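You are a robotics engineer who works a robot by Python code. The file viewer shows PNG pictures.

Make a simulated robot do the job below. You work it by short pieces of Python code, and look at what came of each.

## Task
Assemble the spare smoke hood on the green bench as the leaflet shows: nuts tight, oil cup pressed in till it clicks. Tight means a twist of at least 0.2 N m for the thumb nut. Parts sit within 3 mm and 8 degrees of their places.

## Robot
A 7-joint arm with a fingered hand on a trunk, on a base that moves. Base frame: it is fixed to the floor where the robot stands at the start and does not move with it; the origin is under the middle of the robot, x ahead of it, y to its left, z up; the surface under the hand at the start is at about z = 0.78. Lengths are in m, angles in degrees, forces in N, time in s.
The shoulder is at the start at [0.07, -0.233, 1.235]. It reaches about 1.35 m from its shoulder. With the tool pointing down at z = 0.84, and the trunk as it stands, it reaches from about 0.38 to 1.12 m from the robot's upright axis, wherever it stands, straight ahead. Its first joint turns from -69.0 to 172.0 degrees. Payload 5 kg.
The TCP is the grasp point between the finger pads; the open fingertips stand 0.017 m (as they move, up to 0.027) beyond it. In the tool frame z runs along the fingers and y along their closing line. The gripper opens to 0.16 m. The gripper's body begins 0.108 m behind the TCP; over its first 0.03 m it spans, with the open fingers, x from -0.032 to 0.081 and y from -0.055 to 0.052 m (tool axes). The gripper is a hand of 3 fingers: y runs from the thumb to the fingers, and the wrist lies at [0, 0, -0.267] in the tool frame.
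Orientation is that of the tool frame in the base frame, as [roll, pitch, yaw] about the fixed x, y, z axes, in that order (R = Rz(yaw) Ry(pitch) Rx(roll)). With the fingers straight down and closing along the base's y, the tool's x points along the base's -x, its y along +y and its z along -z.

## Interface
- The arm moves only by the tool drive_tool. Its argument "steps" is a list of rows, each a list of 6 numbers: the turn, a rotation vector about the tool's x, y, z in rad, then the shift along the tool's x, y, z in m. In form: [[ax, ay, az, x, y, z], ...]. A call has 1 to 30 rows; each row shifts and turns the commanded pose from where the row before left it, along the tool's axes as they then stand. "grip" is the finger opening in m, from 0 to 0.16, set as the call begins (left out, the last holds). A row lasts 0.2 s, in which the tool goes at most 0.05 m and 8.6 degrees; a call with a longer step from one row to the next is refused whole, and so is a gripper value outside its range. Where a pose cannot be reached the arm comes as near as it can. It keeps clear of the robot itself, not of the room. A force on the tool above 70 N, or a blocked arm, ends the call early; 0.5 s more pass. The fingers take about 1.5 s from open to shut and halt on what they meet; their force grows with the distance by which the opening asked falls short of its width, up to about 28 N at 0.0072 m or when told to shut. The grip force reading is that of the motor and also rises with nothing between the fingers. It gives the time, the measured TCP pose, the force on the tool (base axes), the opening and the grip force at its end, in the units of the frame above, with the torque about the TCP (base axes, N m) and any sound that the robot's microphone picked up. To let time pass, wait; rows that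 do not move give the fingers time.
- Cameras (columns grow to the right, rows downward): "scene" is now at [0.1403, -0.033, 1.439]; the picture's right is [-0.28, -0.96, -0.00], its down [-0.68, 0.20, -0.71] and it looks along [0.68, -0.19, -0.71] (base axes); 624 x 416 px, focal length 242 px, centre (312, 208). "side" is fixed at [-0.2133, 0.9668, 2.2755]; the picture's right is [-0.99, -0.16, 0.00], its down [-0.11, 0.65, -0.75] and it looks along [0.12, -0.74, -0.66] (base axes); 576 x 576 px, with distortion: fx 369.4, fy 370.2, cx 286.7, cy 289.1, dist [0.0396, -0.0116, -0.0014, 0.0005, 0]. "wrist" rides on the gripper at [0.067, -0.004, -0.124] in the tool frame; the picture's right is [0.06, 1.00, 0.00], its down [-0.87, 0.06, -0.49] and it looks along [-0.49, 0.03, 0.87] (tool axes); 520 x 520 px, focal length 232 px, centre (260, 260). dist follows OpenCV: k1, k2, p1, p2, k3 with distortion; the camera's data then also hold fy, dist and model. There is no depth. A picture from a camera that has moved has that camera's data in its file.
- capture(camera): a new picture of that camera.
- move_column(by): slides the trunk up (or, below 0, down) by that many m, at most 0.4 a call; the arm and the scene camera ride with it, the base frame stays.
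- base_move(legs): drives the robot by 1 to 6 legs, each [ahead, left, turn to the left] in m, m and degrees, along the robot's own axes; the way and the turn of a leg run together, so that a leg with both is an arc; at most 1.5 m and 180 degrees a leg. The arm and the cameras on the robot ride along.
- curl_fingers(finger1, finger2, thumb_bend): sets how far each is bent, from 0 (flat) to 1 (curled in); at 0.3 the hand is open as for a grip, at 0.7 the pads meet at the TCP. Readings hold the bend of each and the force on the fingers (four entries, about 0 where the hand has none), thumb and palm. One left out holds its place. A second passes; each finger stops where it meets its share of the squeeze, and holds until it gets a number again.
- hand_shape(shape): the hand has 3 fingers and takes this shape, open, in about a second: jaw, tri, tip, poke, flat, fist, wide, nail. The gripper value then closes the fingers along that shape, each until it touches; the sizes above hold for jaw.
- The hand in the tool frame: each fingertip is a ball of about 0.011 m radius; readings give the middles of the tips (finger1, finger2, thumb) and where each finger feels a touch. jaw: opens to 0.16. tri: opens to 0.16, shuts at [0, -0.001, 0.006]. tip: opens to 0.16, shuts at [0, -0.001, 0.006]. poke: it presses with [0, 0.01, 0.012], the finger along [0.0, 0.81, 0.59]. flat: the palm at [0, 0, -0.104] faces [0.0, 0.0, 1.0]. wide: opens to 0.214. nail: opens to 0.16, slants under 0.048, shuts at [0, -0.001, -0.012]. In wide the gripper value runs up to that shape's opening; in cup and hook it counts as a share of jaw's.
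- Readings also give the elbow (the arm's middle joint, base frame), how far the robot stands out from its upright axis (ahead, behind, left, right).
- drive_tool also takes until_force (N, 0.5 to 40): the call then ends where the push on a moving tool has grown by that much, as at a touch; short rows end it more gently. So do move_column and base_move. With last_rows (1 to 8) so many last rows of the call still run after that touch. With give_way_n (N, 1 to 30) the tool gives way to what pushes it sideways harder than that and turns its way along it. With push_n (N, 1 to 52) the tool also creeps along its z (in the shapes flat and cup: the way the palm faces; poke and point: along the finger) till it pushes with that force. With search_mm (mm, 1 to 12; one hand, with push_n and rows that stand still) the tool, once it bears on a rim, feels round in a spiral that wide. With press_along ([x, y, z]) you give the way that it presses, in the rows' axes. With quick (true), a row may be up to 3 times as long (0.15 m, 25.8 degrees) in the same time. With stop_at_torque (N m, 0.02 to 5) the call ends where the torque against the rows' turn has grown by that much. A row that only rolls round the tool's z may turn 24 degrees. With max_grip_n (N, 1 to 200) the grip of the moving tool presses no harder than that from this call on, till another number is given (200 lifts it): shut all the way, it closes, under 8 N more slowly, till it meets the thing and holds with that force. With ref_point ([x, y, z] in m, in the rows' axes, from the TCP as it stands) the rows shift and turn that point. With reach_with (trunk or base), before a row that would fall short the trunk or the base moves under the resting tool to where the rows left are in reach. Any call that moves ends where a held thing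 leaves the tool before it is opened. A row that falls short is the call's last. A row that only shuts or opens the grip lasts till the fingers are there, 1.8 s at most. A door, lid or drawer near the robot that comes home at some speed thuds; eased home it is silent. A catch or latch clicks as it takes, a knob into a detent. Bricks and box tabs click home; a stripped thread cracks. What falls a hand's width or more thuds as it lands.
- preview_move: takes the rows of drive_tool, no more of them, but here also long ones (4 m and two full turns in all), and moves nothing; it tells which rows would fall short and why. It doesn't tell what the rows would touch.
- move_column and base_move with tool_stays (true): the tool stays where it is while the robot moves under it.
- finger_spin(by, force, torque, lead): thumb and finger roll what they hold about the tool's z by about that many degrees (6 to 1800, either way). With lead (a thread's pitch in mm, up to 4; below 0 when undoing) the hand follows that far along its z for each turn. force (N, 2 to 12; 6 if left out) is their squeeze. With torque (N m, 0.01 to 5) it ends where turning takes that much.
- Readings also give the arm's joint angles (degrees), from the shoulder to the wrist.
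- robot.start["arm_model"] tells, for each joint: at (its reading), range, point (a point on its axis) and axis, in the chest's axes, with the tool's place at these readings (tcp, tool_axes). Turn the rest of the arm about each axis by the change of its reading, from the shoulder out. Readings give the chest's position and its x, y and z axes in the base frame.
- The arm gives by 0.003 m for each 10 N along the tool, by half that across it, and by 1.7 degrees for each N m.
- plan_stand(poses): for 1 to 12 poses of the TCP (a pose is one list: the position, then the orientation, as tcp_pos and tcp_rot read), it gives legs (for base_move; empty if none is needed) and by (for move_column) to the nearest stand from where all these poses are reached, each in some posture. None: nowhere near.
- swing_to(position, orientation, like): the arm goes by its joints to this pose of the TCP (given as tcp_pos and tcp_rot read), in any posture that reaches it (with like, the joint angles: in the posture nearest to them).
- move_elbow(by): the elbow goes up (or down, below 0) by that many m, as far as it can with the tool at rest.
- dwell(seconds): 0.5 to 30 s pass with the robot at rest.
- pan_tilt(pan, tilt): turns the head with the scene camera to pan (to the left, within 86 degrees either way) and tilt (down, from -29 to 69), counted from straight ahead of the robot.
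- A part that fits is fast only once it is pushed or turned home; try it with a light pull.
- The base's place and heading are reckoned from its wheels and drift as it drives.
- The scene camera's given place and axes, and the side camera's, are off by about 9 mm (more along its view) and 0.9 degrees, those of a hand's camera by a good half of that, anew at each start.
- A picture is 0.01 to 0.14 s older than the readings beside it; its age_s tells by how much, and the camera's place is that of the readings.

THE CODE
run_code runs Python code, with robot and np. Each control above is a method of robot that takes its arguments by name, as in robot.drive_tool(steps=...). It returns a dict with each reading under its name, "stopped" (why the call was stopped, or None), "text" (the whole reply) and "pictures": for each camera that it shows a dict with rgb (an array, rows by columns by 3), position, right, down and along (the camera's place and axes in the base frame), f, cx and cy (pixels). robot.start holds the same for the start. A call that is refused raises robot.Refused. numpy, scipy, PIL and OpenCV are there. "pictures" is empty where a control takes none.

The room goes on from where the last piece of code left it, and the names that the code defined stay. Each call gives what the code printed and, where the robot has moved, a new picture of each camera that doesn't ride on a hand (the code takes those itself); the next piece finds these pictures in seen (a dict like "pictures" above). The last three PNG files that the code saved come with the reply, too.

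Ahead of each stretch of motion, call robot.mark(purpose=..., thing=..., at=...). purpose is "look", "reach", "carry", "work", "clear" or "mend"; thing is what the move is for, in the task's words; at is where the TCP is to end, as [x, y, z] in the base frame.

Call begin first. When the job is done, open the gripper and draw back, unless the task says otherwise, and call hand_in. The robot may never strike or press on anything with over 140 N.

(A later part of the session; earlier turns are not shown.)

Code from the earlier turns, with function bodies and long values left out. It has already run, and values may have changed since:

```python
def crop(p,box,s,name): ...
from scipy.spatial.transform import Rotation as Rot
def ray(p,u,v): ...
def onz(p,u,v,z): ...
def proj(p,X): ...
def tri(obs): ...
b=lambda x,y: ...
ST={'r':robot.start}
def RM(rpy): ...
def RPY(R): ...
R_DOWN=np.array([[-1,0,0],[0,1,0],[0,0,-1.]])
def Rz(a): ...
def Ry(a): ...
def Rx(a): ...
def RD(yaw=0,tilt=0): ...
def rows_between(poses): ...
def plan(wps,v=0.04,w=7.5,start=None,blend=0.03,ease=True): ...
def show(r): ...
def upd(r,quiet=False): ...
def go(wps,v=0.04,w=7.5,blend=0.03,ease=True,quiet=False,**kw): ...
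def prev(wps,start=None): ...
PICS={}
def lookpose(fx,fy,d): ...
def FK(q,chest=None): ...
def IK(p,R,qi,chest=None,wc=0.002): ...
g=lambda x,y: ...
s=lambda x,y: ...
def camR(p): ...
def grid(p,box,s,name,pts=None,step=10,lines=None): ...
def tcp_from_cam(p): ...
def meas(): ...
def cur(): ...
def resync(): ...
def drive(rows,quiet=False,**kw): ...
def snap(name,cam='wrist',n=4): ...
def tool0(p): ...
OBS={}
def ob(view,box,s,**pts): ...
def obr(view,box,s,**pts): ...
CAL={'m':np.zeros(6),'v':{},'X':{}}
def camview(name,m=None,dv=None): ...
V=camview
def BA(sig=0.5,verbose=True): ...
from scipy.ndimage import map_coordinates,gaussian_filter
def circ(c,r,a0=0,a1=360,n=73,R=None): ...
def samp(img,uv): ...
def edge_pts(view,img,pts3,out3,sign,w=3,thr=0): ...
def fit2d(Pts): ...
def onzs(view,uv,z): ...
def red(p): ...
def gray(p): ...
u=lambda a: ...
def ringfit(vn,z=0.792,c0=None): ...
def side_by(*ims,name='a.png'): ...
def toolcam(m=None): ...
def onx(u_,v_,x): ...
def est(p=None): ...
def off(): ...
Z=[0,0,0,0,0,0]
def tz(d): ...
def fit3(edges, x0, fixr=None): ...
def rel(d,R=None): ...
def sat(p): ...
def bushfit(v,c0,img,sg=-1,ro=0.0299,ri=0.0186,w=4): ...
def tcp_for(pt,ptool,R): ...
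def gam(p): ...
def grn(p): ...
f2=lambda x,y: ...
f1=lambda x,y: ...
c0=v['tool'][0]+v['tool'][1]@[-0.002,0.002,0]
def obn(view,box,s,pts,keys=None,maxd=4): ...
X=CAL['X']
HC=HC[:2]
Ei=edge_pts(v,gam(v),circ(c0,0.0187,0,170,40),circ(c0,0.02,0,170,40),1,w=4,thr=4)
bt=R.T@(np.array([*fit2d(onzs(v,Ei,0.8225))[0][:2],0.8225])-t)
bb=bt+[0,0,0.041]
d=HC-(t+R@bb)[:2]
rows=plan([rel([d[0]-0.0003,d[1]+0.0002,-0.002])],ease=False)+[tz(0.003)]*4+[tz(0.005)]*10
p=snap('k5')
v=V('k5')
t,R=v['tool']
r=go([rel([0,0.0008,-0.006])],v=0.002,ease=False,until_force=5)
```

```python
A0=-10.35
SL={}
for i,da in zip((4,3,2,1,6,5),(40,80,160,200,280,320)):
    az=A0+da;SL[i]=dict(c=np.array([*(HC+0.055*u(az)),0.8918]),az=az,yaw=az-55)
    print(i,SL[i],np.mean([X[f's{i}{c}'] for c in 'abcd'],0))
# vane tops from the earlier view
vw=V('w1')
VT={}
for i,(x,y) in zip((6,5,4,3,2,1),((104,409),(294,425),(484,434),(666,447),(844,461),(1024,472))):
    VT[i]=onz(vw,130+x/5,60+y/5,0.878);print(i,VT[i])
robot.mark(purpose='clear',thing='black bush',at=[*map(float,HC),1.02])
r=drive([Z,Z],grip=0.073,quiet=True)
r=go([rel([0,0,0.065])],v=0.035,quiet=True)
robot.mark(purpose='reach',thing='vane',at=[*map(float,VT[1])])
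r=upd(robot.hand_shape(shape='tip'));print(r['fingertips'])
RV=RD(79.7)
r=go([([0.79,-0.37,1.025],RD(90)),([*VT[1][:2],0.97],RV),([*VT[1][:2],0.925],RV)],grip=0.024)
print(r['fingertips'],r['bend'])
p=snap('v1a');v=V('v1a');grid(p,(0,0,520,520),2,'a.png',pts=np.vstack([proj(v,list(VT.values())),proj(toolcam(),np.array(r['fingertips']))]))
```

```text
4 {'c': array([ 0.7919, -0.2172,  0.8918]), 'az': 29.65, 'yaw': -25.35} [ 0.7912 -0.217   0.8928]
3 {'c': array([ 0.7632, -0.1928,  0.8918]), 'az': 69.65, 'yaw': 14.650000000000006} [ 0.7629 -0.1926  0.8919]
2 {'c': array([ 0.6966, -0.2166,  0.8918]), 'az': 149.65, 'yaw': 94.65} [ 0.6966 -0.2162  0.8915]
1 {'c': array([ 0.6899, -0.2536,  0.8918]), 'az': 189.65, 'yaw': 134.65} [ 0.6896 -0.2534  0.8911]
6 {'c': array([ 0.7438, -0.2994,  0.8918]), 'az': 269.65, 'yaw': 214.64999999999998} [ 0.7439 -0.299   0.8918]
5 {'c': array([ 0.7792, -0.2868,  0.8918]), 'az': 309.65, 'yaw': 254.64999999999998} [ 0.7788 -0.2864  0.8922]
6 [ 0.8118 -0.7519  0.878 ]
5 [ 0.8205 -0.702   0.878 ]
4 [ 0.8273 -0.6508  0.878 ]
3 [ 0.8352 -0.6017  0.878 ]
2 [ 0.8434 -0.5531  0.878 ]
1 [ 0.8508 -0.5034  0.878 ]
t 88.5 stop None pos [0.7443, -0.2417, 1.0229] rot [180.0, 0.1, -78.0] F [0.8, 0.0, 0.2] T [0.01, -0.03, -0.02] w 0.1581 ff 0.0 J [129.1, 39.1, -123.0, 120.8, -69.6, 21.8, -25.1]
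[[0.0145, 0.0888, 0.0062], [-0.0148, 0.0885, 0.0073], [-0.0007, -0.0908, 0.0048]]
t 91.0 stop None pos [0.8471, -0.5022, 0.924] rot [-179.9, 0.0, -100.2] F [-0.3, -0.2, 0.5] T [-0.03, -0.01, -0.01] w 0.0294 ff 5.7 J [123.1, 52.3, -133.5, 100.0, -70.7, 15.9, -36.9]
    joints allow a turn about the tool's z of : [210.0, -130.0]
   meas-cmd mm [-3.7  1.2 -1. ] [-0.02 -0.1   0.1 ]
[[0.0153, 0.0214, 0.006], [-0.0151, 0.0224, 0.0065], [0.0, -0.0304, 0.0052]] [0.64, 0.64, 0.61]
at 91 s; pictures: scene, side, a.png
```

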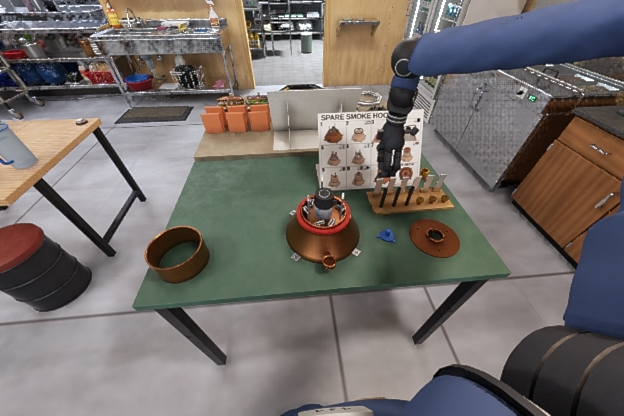

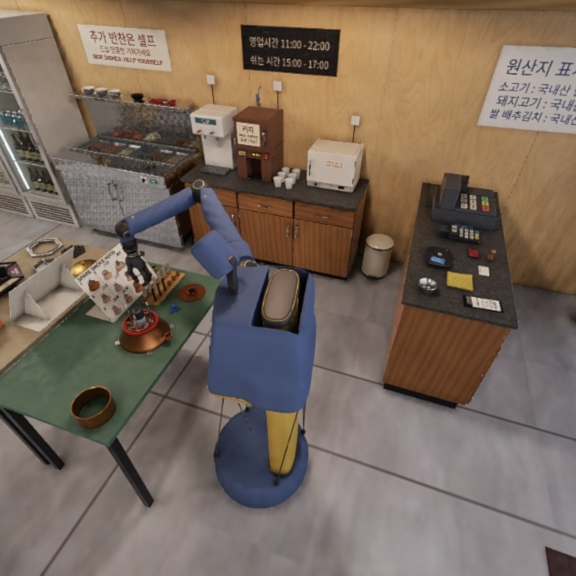

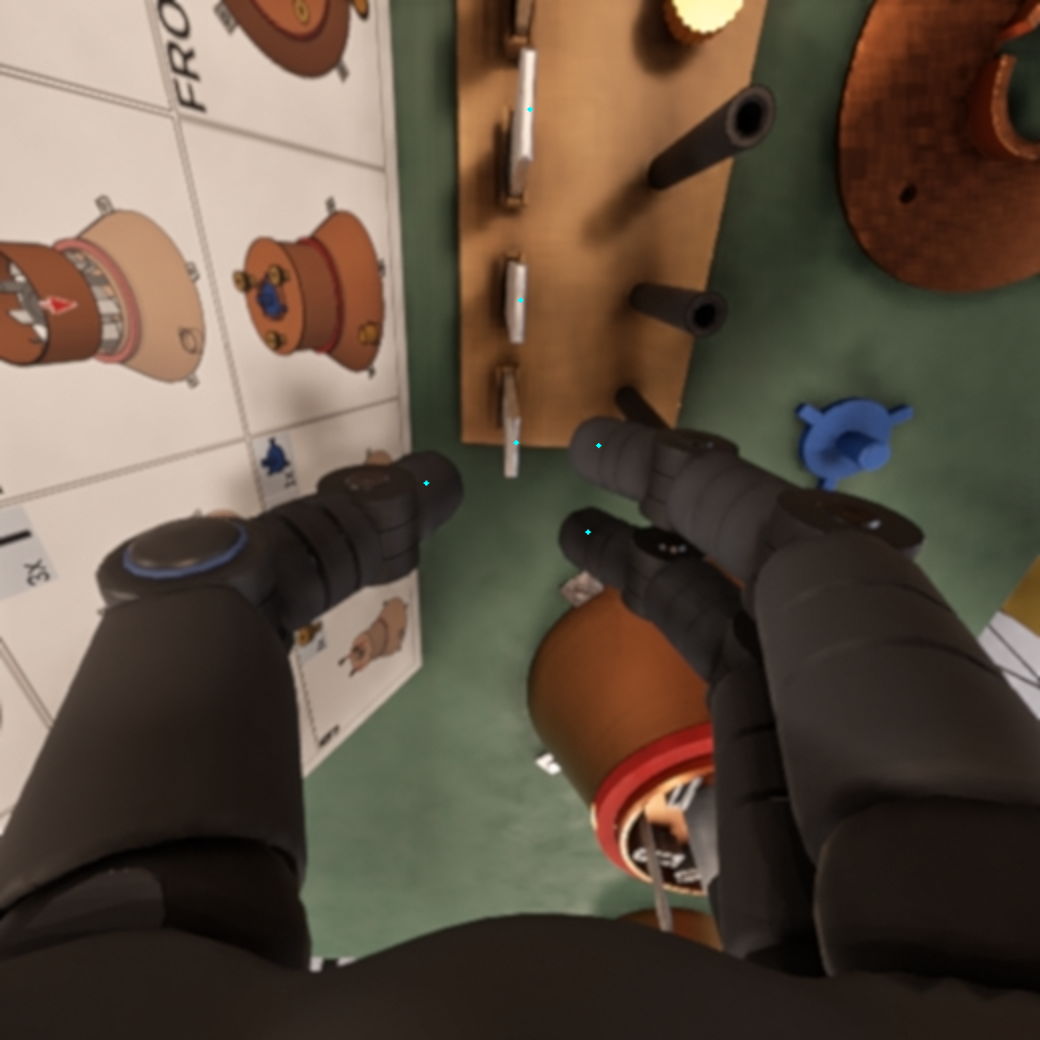

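```python
side_by(grid(p,(235,10,285,130),9,None),grid(p,(235,120,285,245),9,None),grid(p,(300,30,400,180),6,None))
grid(PICS['w1'],(250,110,360,165),10,'b.png');grid(PICS['b1'],(140,360,280,480),8,'c.png')
```

```text
at 91 s; pictures: a.png, b.png, c.png
```

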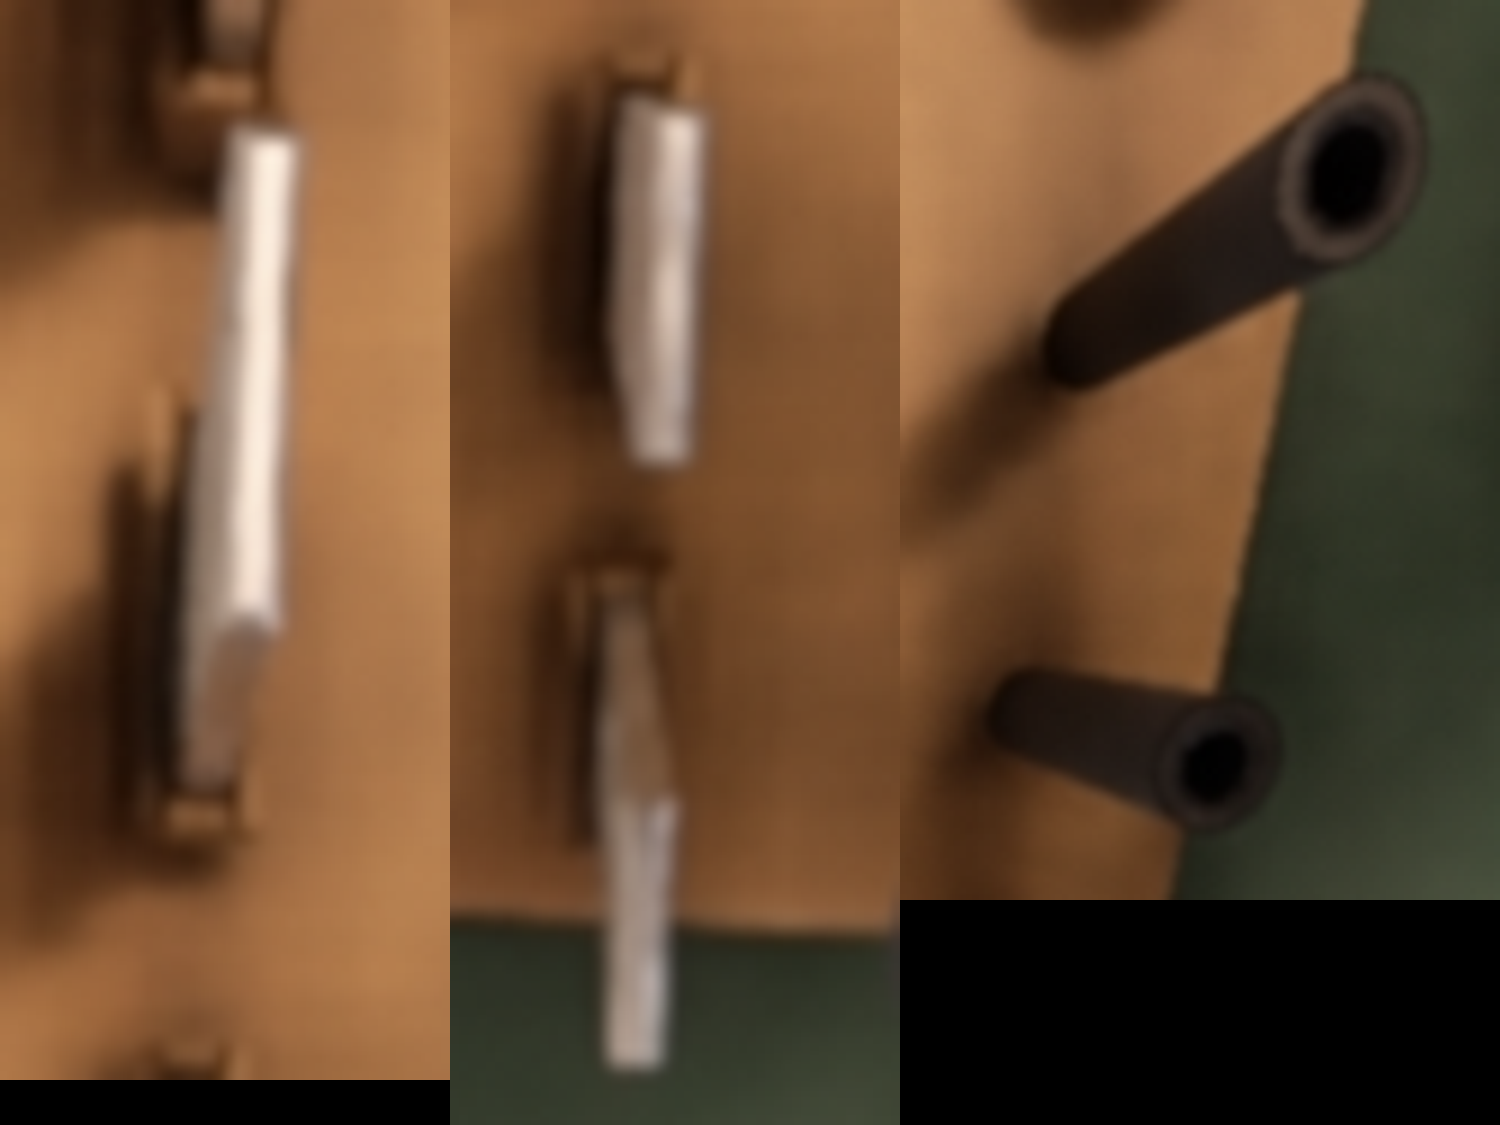

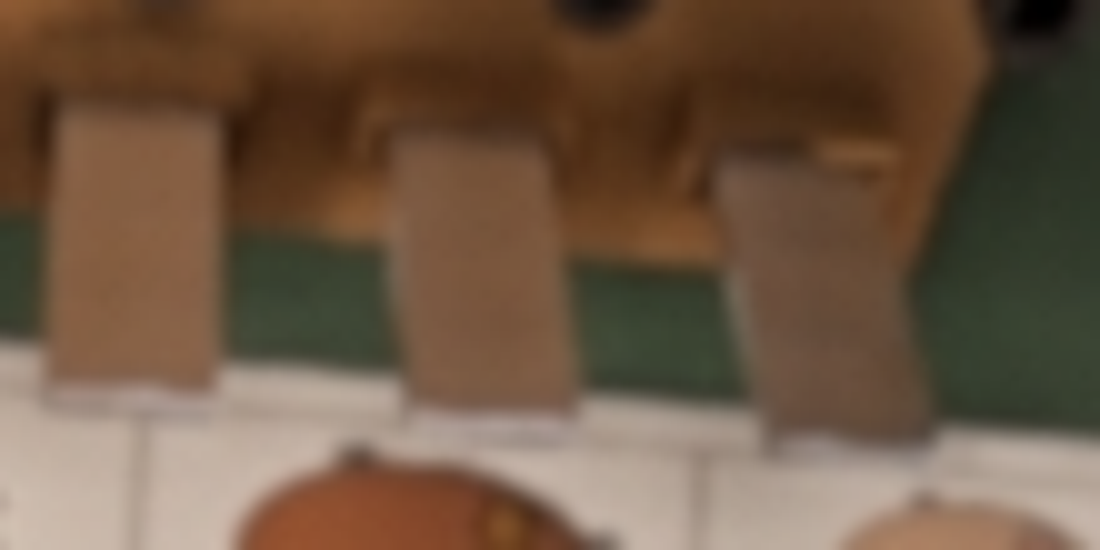

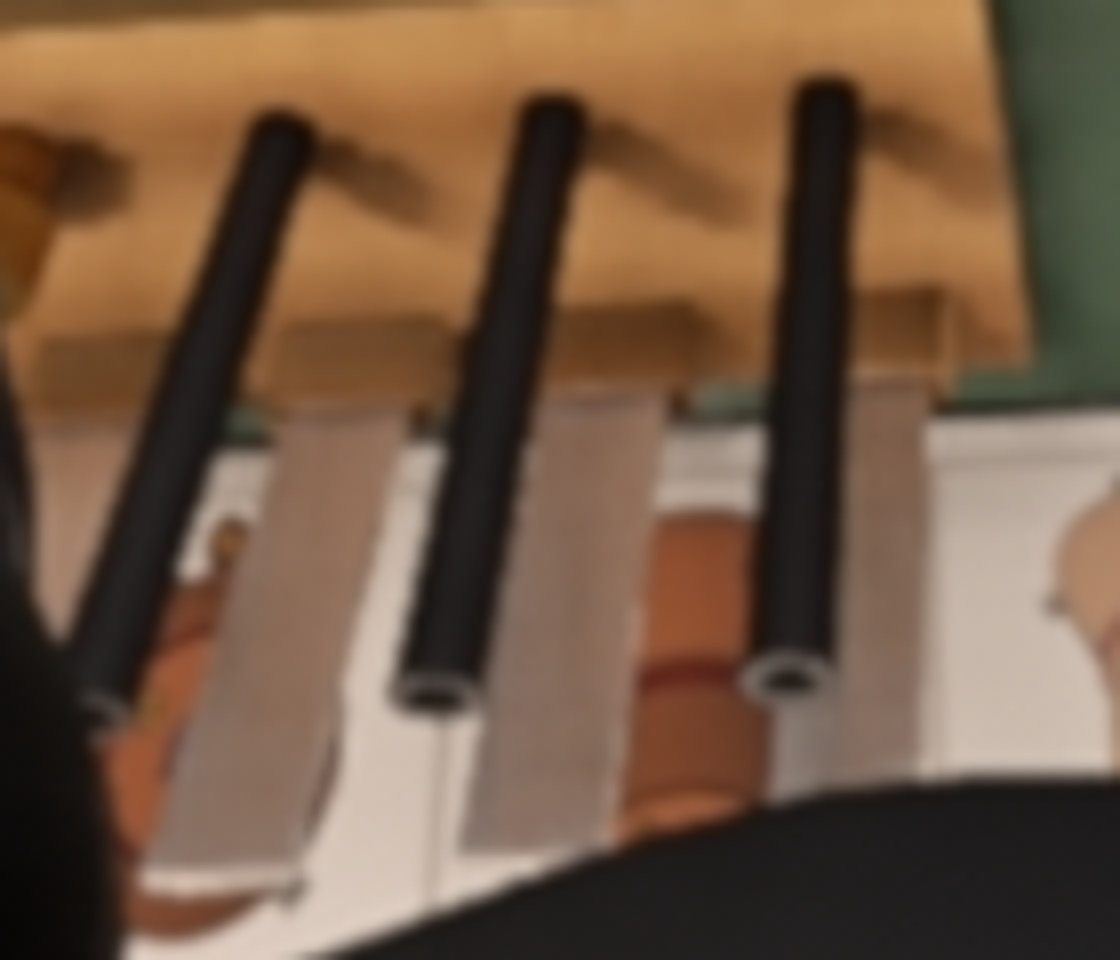

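```python
ob('v1a',(235,10),9,v3r=(272,132),v3l=(252,620))
ob('v1a',(235-50,120),9,v2r=(681,110),v2l=(663,465),v1r=(657,797),v1l=(636,1070))
ob('v1a',(300-150,30),6,tube3=(1349,174),tube2=(1215,766))
ob('w1',(250,110),10,v3r=(46,396),v3l=(216,403),v2r=(404,421),v2l=(578,429),v1r=(763,445),v1l=(937,452))
ob('w1',(130,60),5,tube3=(684,216))
ob('b1',(140,360),8,v3r=(138,882),v3l=(298,874),tube1=(788,679),tube2=(435,696))
ob('v1a',(0,0),2,blue=(874,457))
BA(verbose=False);X=CAL['X']
for i in(1,2,3):
    a_,b_=X[f'v{i}r'],X[f'v{i}l'];print(i,(a_+b_)/2,np.linalg.norm(a_-b_),np.degrees(np.arctan2(*(b_-a_)[1::-1])),X[f'tube{i}'])
v=V('v1a');print(v['tool'][0])
print('thick',np.linalg.norm(onz(v,235+243/9,10+200/9,0.877)-onz(v,235+297/9,10+200/9,0.877)))
print('tube OD',np.linalg.norm(onz(v,150+1281/6,30+180/6,0.884)-onz(v,150+1424/6,30+165/6,0.884)),np.linalg.norm(onz(v,150+1311/6,30+178/6,0.884)-onz(v,150+1388/6,30+170/6,0.884)))
print(X['rackNL'])
```

```text
mount mm [-4.3947 -1.5884 -0.6265] +- [0.4159 0.3788 1.117 ] deg [-0.0524  0.4286 -0.158 ] +- [0.059  0.0771 0.0664]
1 [ 0.8514 -0.5021  0.8789] 0.02546422706872949 79.00363870173223 [ 0.7914 -0.4928  0.8842]
2 [ 0.8435 -0.5518  0.879 ] 0.0241244275512274 80.2784000412741 [ 0.7836 -0.5422  0.8844]
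3 [ 0.8352 -0.6016  0.8813] 0.023126774721080257 80.72539644710078 [ 0.7746 -0.5918  0.8831]
[ 0.8479 -0.5027  0.9234]
thick 0.0033021256421757092
tube OD 0.012911594606735816 0.006956593013619111
[ 0.7672 -0.4582  0.7906]
at 91 s; pictures: none, as the robot has not moved
```

```python
V1=np.array([0.8514,-0.5021]);o=off();print(o)
r=go([(np.array([*V1,0.902])-o,RV),(np.array([*V1,0.879])-o,RV)],v=0.015,ease=False,blend=0,grip=0.02);print(r['fingertips'],est()[0])
r=drive([Z],grip=0.0,max_grip_n=8);print(r['fingertips'],r['finger forces'])
p=snap('v1b');print(V('v1b')['tool'][0])
grid(p,(160,130,360,330),5,'a.png',pts=proj(toolcam(),np.array(r['fingertips'])))
```

```text
[-0.0027  0.0009 -0.001 ]
t 92.3 stop None pos [0.8515, -0.5025, 0.879] rot [-179.9, 0.0, -100.2] F [-0.2, -0.5, 0.3] T [-0.01, 0.02, -0.03] w 0.0199 ff 0.0 J [117.7, 53.2, -130.8, 99.1, -69.8, 12.6, -37.4]
    joints allow a turn about the tool's z of : [210.0, -130.0]
   meas-cmd mm [-2.6  0.5 -1. ] [-0.02 -0.1   0.1 ]
[[0.0149, 0.0211, 0.0061], [-0.0152, 0.0196, 0.0059], [-0.0004, -0.022, 0.0046]] [ 0.8513 -0.5033  0.8794]
t 93.8 stop None pos [0.8515, -0.5024, 0.8789] rot [-179.8, 0.0, -100.2] F [0.0, -0.6, 0.3] T [-0.01, 0.02, 0.01] w 0.0 ff 8.0 J [117.7, 53.2, -130.8, 99.1, -69.7, 12.6, -37.4]
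    mean force : [-0.13, 0.16, 0.19]
    touch : [[0.0116, 0.0023, 0.0062], [-0.0134, 0.0032, 0.0063], [0.0001, -0.0012, 0.0045]]
    joints allow a turn about the tool's z of : [210.0, -130.0]
   meas-cmd mm [-2.6  0.6 -1.1] [-0.04 -0.2   0.1 ]
[[0.0156, 0.0106, 0.0063], [-0.0149, 0.0113, 0.0057], [-0.0003, -0.0108, 0.0056]] [3.6, 3.8, 0.0, 0.0, 7.6, 0.0]
[ 0.8514 -0.5033  0.8793]
at 94 s; pictures: scene, side, a.png
```

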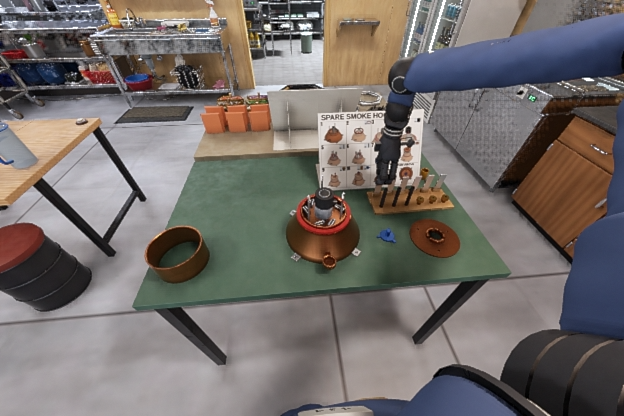

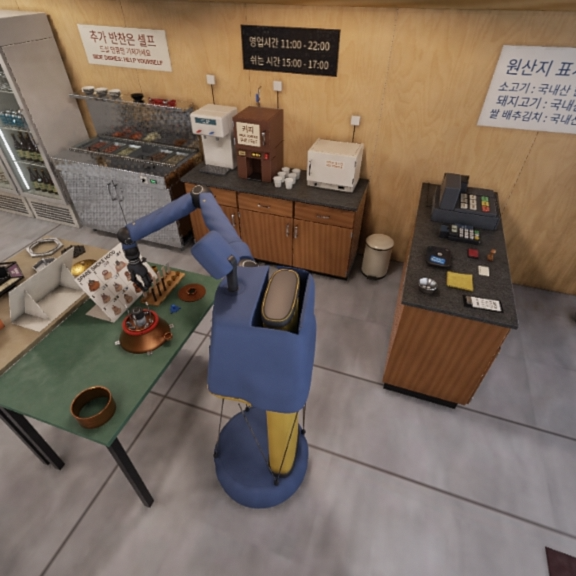

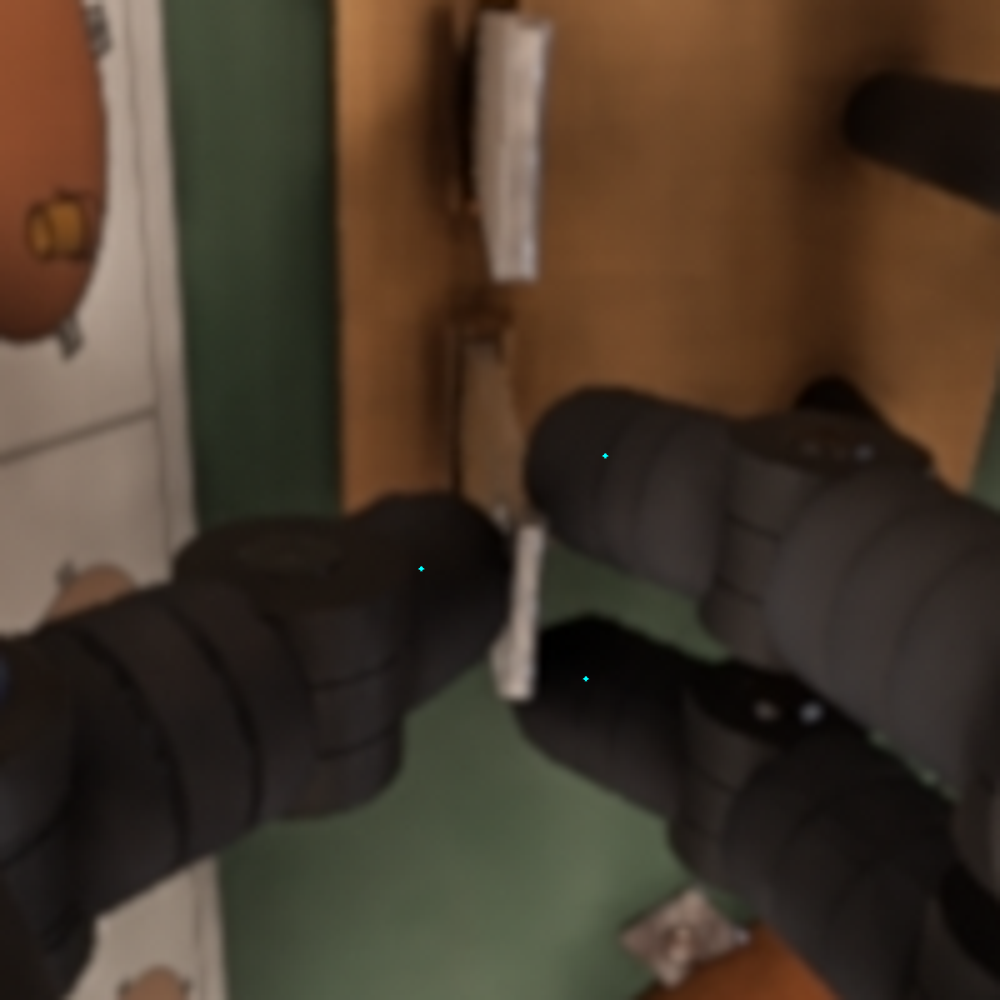

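```python
t,R=V('v1b')['tool']
top=[R.T@(onz(V('v1b'),160+x/5,130+y/5,0.8795)-t) for x,y in((531,525),(516,698))];print(top)
def carry_vane(slot,yaw0,hz=0.993,yaw=None):
    s=SL[slot];yaw=s['yaw'] if yaw is None else yaw;p0=cur()[0];c=s['c'][:2]
    Rf=RD(yaw);tg_=c-(Rf@np.array([-0.0005,0.0012,0]))[:2]
    rows=[tz(-0.004),tz(-0.008),tz(-0.014)]
    st=(p0+[0,0,0.026],cur()[1])
    return s,tg_,Rf,rows,st,p0,yaw
s,tg_,Rf,rows,st,p0,yaw=carry_vane(6,79.7)
wps=[([p0[0]-0.005,p0[1]+0.01,0.99],RD(105)),([0.79,-0.42,1.025],RD(160)),([tg_[0],tg_[1]-0.04,1.025],RD(205)),([*tg_,1.02],Rf),([*tg_,0.993],Rf)]
prev(wps)
robot.mark(purpose='carry',thing='vane',at=[*map(float,tg_),0.966])
rows+=plan(wps,v=0.035,w=8,start=st,blend=0.015);print(len(rows))
r=drive(rows);print(r['fingertips'])
p=snap('v1c');v=V('v1c');print(v['tool'][0])
def rect(c,yaw,L,W):
    d=np.array([*u(yaw),0]);n=np.array([*u(yaw+90),0]);return np.array([c+d*a*L/2+n*b*W/2 for a,b in((1,1),(1,-1),(-1,-1),(-1,1),(1,1))])
grid(p,(160,100,360,300),5,'a.png',lines=[proj(v,rect(q['c'],q['yaw'],0.032,0.0113)) for q in SL.values()])
```

```text
[array([ 0.0088,  0.0021, -0.0002]), array([-0.0149,  0.0021, -0.0003])]
every row is in reach
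fingertips at the last pose, as now bent (base frame): [[0.76, -0.298, 0.986], [0.736, -0.315, 0.986], [0.735, -0.289, 0.987]]
23
t 98.8 stop None pos [0.744, -0.2966, 0.9911] rot [-179.9, 0.4, 34.4] F [0.6, 0.4, -0.1] T [0.02, 0.02, -0.01] w 0.0 ff 8.2 J [129.6, 43.1, -128.0, 121.1, -68.5, 19.2, -142.4]
    touch : [[0.0103, 0.0038, 0.0065], [-0.0125, 0.0034, 0.0069], [-0.0002, -0.0007, 0.0049]]
    joints allow a turn about the tool's z of : [310.0, -30.0]
   meas-cmd mm [ 0.5  1.5 -1.9] [-0.14  0.39 -0.25]
[[0.0156, 0.0106, 0.0063], [-0.0149, 0.0113, 0.0057], [0.0001, -0.0098, 0.0051]]
[ 0.7435 -0.2962  0.9918]
at 99 s; pictures: scene, side, a.png
```

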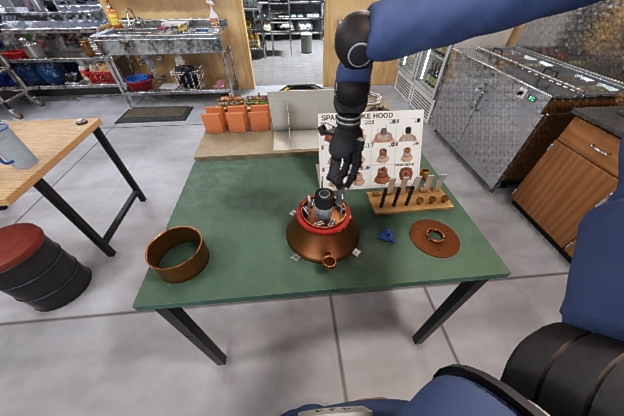

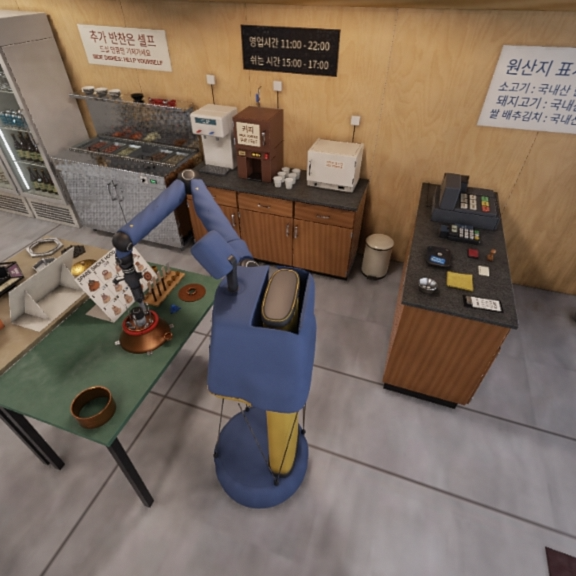

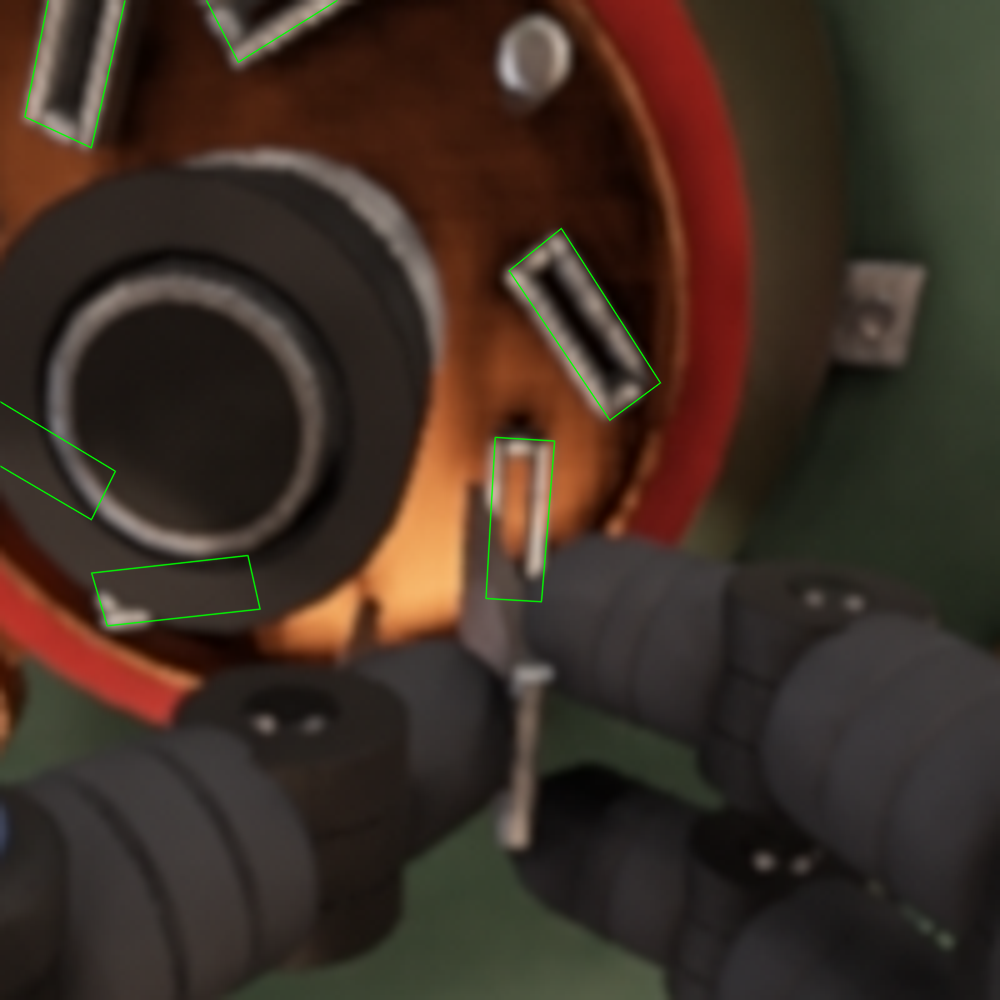

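```python
side_by(grid(p,(240,180,285,275),11,None),grid(PICS['v1b'],(240,180,285,275),11,None))
tc=toolcam()
for zz in(0.085,0.089,0.092): print(onz(tc,255.6,197,zz))
print(onz(tc,266.2,235,0),onz(tc,263.2,269.6,0))
```

```text
[ 0.0094 -0.0054  0.085 ]
[ 0.0084 -0.0054  0.089 ]
[ 0.0076 -0.0054  0.092 ]
[0.0087 0.0021 0.    ] [-0.015   0.0021  0.    ]
at 99 s; pictures: a.png
```

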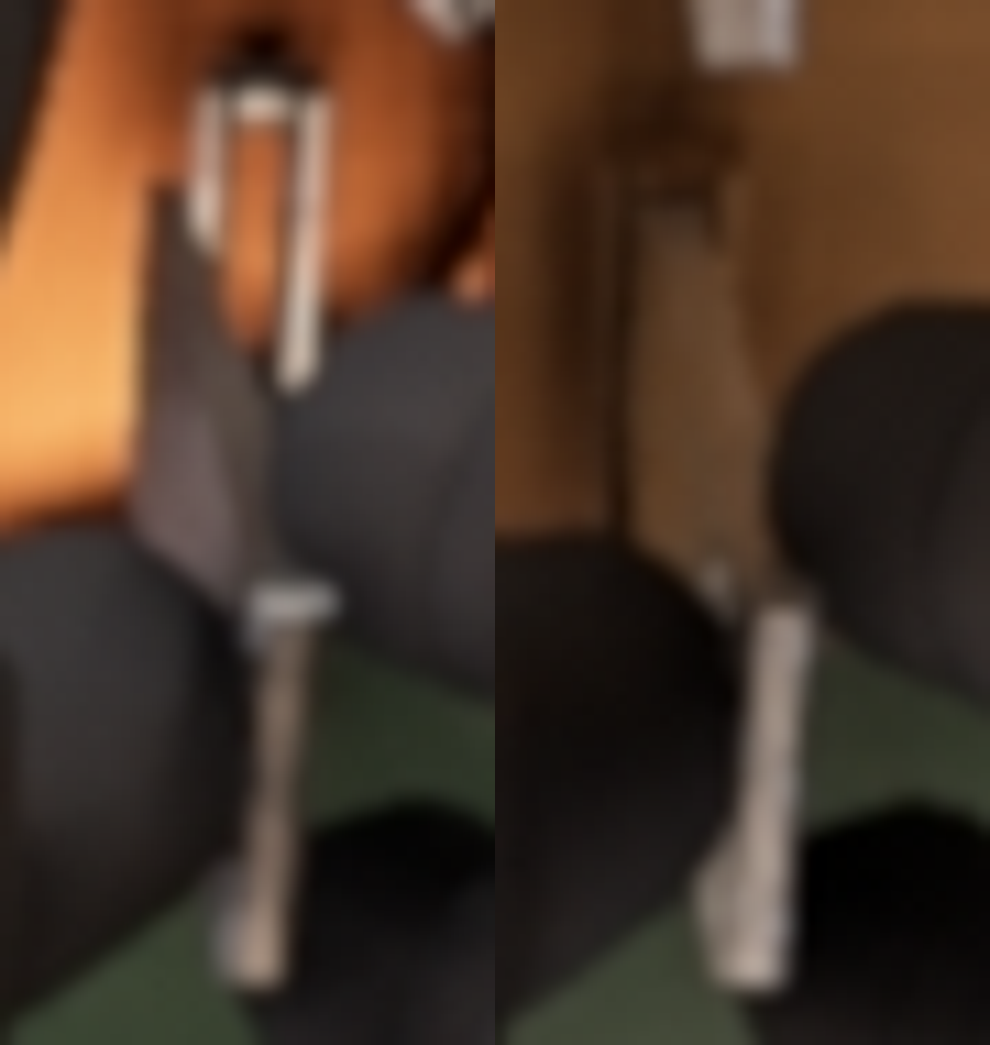

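```python
def dens(Pl,step=0.001):
    return np.vstack([np.linspace(a,b,max(int(np.linalg.norm(b-a)/step),2),endpoint=False) for a,b in zip(Pl[:-1],Pl[1:])])
def locate(name,slots,post=True,verbose=True,lim=0.0025):
    CAL['v'].pop(name,None);v=V(name);a=v['rgb'].astype(float);img=gaussian_filter(a[...,2],0.7)-gaussian_filter(a[...,2],2.5)
    Pm=[dens(rect(SL[i]['c'],SL[i]['yaw'],0.0297,0.009)) for i in slots]
    if post: Pm.append(circ([*HC,0.9655],0.016,n=90))
    Pm=np.vstack(Pm);best=[]
    g=np.arange(-lim,lim+1e-6,0.00025)
    from scipy.ndimage import spline_filter
    for dx in g:
        for dy in g:
            uv=proj(v,Pm-[dx,dy,0]);best.append((map_coordinates(img,[uv[:,1]-.5,uv[:,0]-.5],order=1).mean(),dx,dy))
    s,dx,dy=max(best);CAL['v'][name]=np.array([dx,dy,0,0,0,0])
    if verbose: print('locate',name,round(s,1),round(dx*1000,2),round(dy*1000,2))
for n in('h4','h5','h6','k4','k5'):
    keep=CAL['v'].get(n);print(n,keep if keep is None else keep[:3]*1000);locate(n,[1,2,3,4,5,6],post=n in('h6','k5'))
    if keep is not None: CAL['v'][n]=keep
locate('v1c',[6,5,4,3],post=False);locate('v1c',[],post=True);locate('v1c',[6,5,4,3])
VL=0.089
def vane_frame(tn,tf,bn):
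    tc=toolcam();tn=onz(tc,*tn,0);tf=onz(tc,*tf,0)
    o,d=ray(tc,*bn)
    bq=(o-tn)@d;s=-bq+np.sqrt(bq**2-((o-tn)@(o-tn)-VL**2));bn=o+s*d
    z=(bn-tn)/VL;x=tn-tf;W=np.linalg.norm(x);x-=z*(x@z);x/=np.linalg.norm(x)
    Rp=np.array([x,np.cross(z,x),z]).T
    print('vane width',round(W,4),'tilt',np.degrees(Rot.from_matrix(Rp).as_rotvec()).round(1),'bottom',bn-x*0.012)
    return bn-x*0.012,Rp
def cmd_for(name,ptool,Rp,pw,Rw):
    t,R=V(name)['tool'];cp,cR=PICS[name]['cmd']
    Rd=Rw@Rp.T;td=np.array(pw)-Rd@ptool
    return cp+(td-t),Rd@R.T@cR
vb,Rp=vane_frame((266.2,235),(263.2,269.6),(255.4,196.5))
pc,Rc=cmd_for('v1c',vb,Rp,[*SL[6]['c'][:2],0.897],RD(SL[6]['yaw']));print(pc-cur()[0],np.degrees(Rot.from_matrix(cur()[1].T@Rc).as_rotvec()))
```

```text
h4 [0.1673 0.1207 0.2459]
locate h4 23.3 0.75 -0.25
h5 [ 0.2961 -0.2055 -0.2726]
locate h5 31.9 0.75 -0.75
h6 None
locate h6 38.1 0.5 -0.25
k4 [0.2349 0.2238 0.4699]
locate k4 23.7 0.5 -0.25
k5 None
locate k5 18.9 1.5 -1.25
locate v1c 31.4 1.0 0.25
locate v1c 26.0 0.5 -0.25
locate v1c 29.7 0.75 -0.0
vane width 0.0238 tilt [5.  0.1 0.2] bottom [-0.0031 -0.0057  0.0887]
[ 0.0009  0.0003 -0.006 ] [-5.0906  0.2379 -0.3815]
at 99 s; pictures: none, as the robot has not moved
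```

```python
r=go([(pc,Rc)],v=0.005,w=3,ease=False)
p=snap('v1d');locate('v1d',[6,5,4,3]);v=V('v1d');t,R=v['tool']
def vane_err(name,slot,vb,Rp):
    t,R=V(name)['tool'];s=SL[slot];e=t+R@vb-s['c']
    Rw=R@Rp;rv=np.degrees(Rot.from_matrix(RD(s['yaw']).T@Rw).as_rotvec())
    print('err along,across,height mm',round(e[:2]@u(s['yaw'])*1000,1),round(e[:2]@u(s['yaw']+90)*1000,1),round(e[2]*1000,1),'rot',rv.round(1));return e
def vane_lines(name,vb,Rp):
    v=V(name);t,R=v['tool'];q=np.array([[0.012,0,-VL],[0.012,0,0],[-0.012,0,0]])@Rp.T+vb
    return proj(v,q@R.T+t)
e=vane_err('v1d',6,vb,Rp)
grid(p,(225,170,305,275),9,'a.png',lines=[proj(v,rect(SL[6]['c'],SL[6]['yaw'],0.032,0.0113))],pts=vane_lines('v1d',vb,Rp))
```

```text
t 99.6 stop None pos [0.7436, -0.2953, 0.9869] rot [174.9, -0.1, 34.9] F [0.1, 0.2, -0.4] T [-0.01, 0.03, -0.01] w 0.0 ff 7.7 J [129.6, 41.1, -128.3, 123.1, -69.5, 14.6, -140.0]
    touch : [[0.0111, 0.0039, 0.0066], [-0.0134, 0.0028, 0.0056], [-0.0001, -0.0013, 0.005]]
    joints allow a turn about the tool's z of : [310.0, -30.0]
   meas-cmd mm [-0.8  2.5 -0.1] [-0.08  0.09 -0.14]
locate v1d 28.2 0.5 -0.5
err along,across,height mm -0.3 -1.0 6.5 rot [-0.   0.2 -0.1]
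at 100 s; pictures: scene, side, a.png
```

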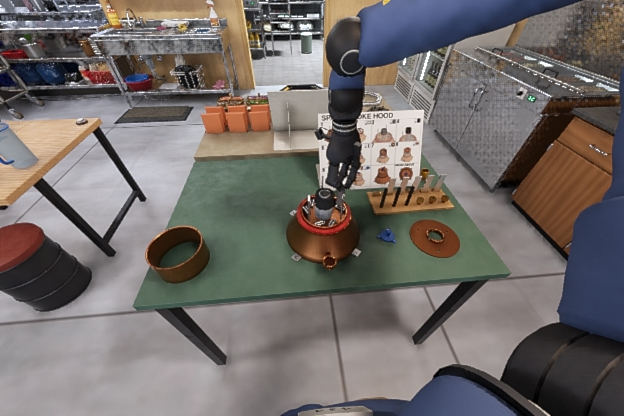

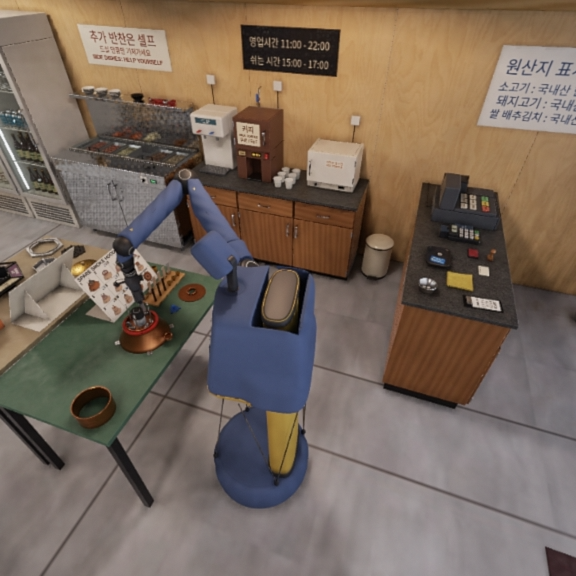

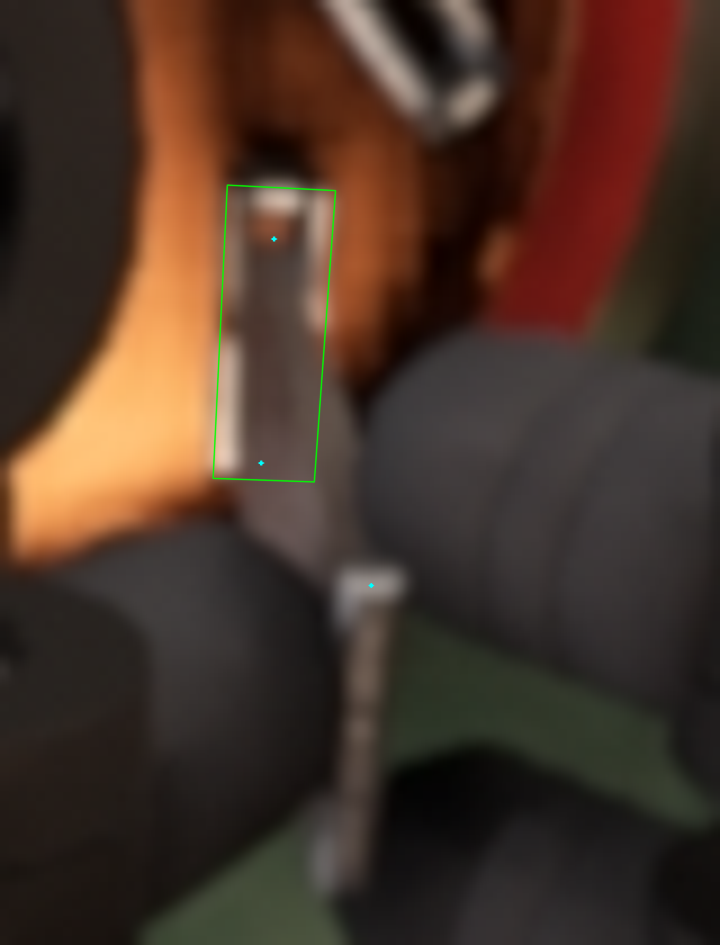

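```python
r=go([rel([-e[0],-e[1],-0.003]),rel([-e[0],-e[1],-0.027])],v=0.003,ease=False,blend=0,until_force=2.5);print(r['finger forces'])
p=snap('v1e');locate('v1e',[5,4,3]);e=vane_err('v1e',6,vb,Rp)
grid(p,(185,130,345,290),6,'a.png',lines=[proj(V('v1e'),rect(SL[6]['c'],SL[6]['yaw'],0.032,0.0113))],pts=vane_lines('v1e',vb,Rp))
```

```text
t 102.3 stop stopped in row 10: the force on the tool changed by as much as was asked; the commanded pose now lies on the row's line, as far along as the tool got pos [0.7438, -0.2989, 0.9614] rot [174.9, -0.1, 35.0] F [-0.4, -0.4, 1.4] T [0.03, 0.01, 0.02] w 0.0 ff 8.0 J [127.8, 41.0, -129.4, 123.3, -68.0, 12.3, -139.8]
    touch : [[0.0112, 0.0032, 0.0058], [-0.0135, 0.0036, 0.0059], [-0.0003, -0.0012, 0.0054]]
    joints allow a turn about the tool's z of : [310.0, -30.0]
    stopped in row 10 : the force on the tool changed by as much as was asked; the commanded pose now lies on the row's line, as far along as the tool got
[3.9, 3.8, 0.0, 0.0, 7.5, 0.0]
locate v1e 29.0 0.25 0.25
err along,across,height mm 1.1 1.2 -19.5 rot [-0.1  0.2 -0.2]
at 102 s; pictures: scene, side, a.png
```

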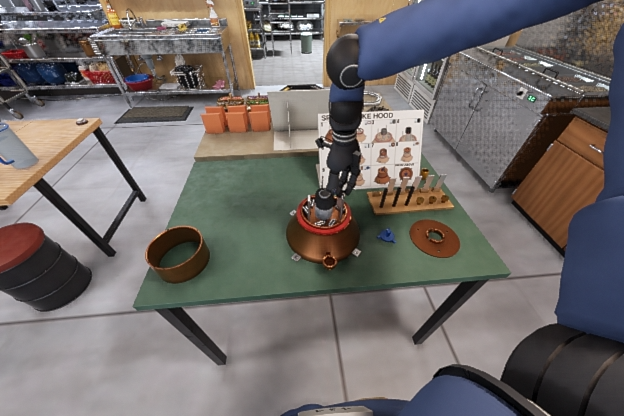

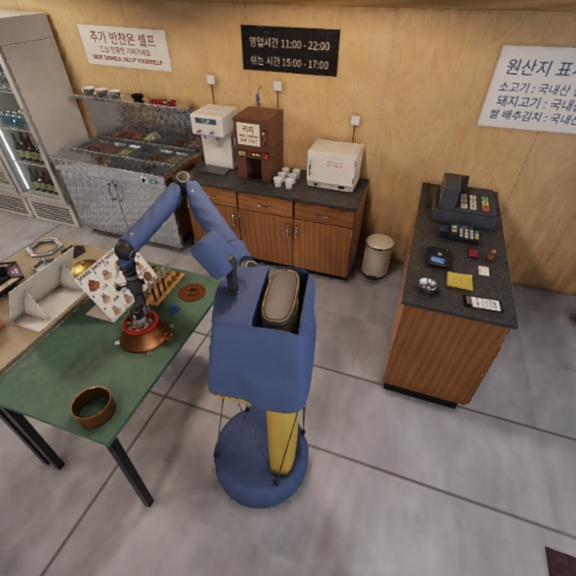

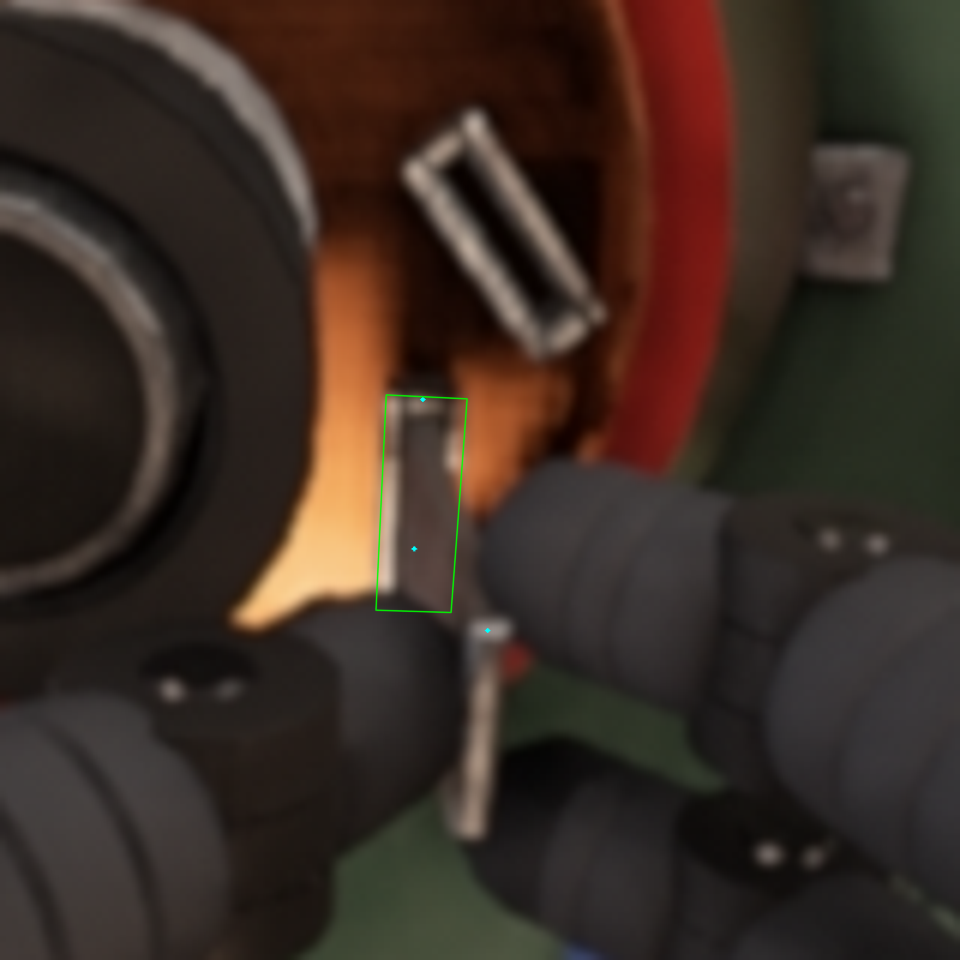

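```python
VL=0.085
VP={2:np.array([0.8435,-0.5518]),3:np.array([0.8352,-0.6016])}
for i in(4,5,6): VP[i]=VT[i][:2]+[0.0002,0.0008]
def yaw_now():
    y=RPY(cur()[1]@R_DOWN.T)[2];j7=ST['r']['joint angles'][6]
    return y+360*round((70-j7-y)/360)
def to_next_vane(i,yawp,name,via=None):
    p0=cur()[0];y0=yaw_now()
    robot.mark(purpose='clear',thing='vane',at=[*map(float,p0[:2]),1.015])
    r=drive([Z],grip=0.011,quiet=True)
    r=go([rel([0,0,0.012]),rel([0,0,0.052])],v=0.02,ease=False,blend=0,quiet=True)
    robot.mark(purpose='reach',thing='vane',at=[*map(float,VP[i]),0.879])
    c=VP[i];f=lambda a:RD(y0+(yawp-y0)*a)
    wps=[([p0[0]+0.15*(c[0]-p0[0]),p0[1]+0.15*(c[1]-p0[1]),1.028],f(0.15)),([0.5*(p0[0]+c[0]),0.5*(p0[1]+c[1]),1.025],f(0.55)),([c[0]-0.005,c[1]+0.01,0.965],f(0.95)),([c[0]+0.002,c[1],0.915],f(1))]
    r=go(wps,v=0.045,w=8.2,grip=0.021,blend=0.02)
    p=snap(name);v=V(name)
    grid(p,(200,130,320,290),6,'a.png',lines=[proj(v,rect(np.array([*c,0.8795]),79.7,0.024,0.003))])
    return p
p=to_next_vane(2,79.7,'v2a')
```

```text
t 108.8 stop None pos [0.8446, -0.5512, 0.9146] rot [180.0, -0.1, -100.5] F [0.0, -0.5, 0.1] T [0.01, 0.0, -0.02] w 0.0194 ff 0.0 J [121.0, 56.2, -130.9, 97.2, -73.8, 14.2, -42.6]
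    joints allow a turn about the tool's z of : [210.0, -130.0]
   meas-cmd mm [-0.9  0.6 -0.4] [-0.1   0.02 -0.2 ]
at 109 s; pictures: scene, side, a.png
```

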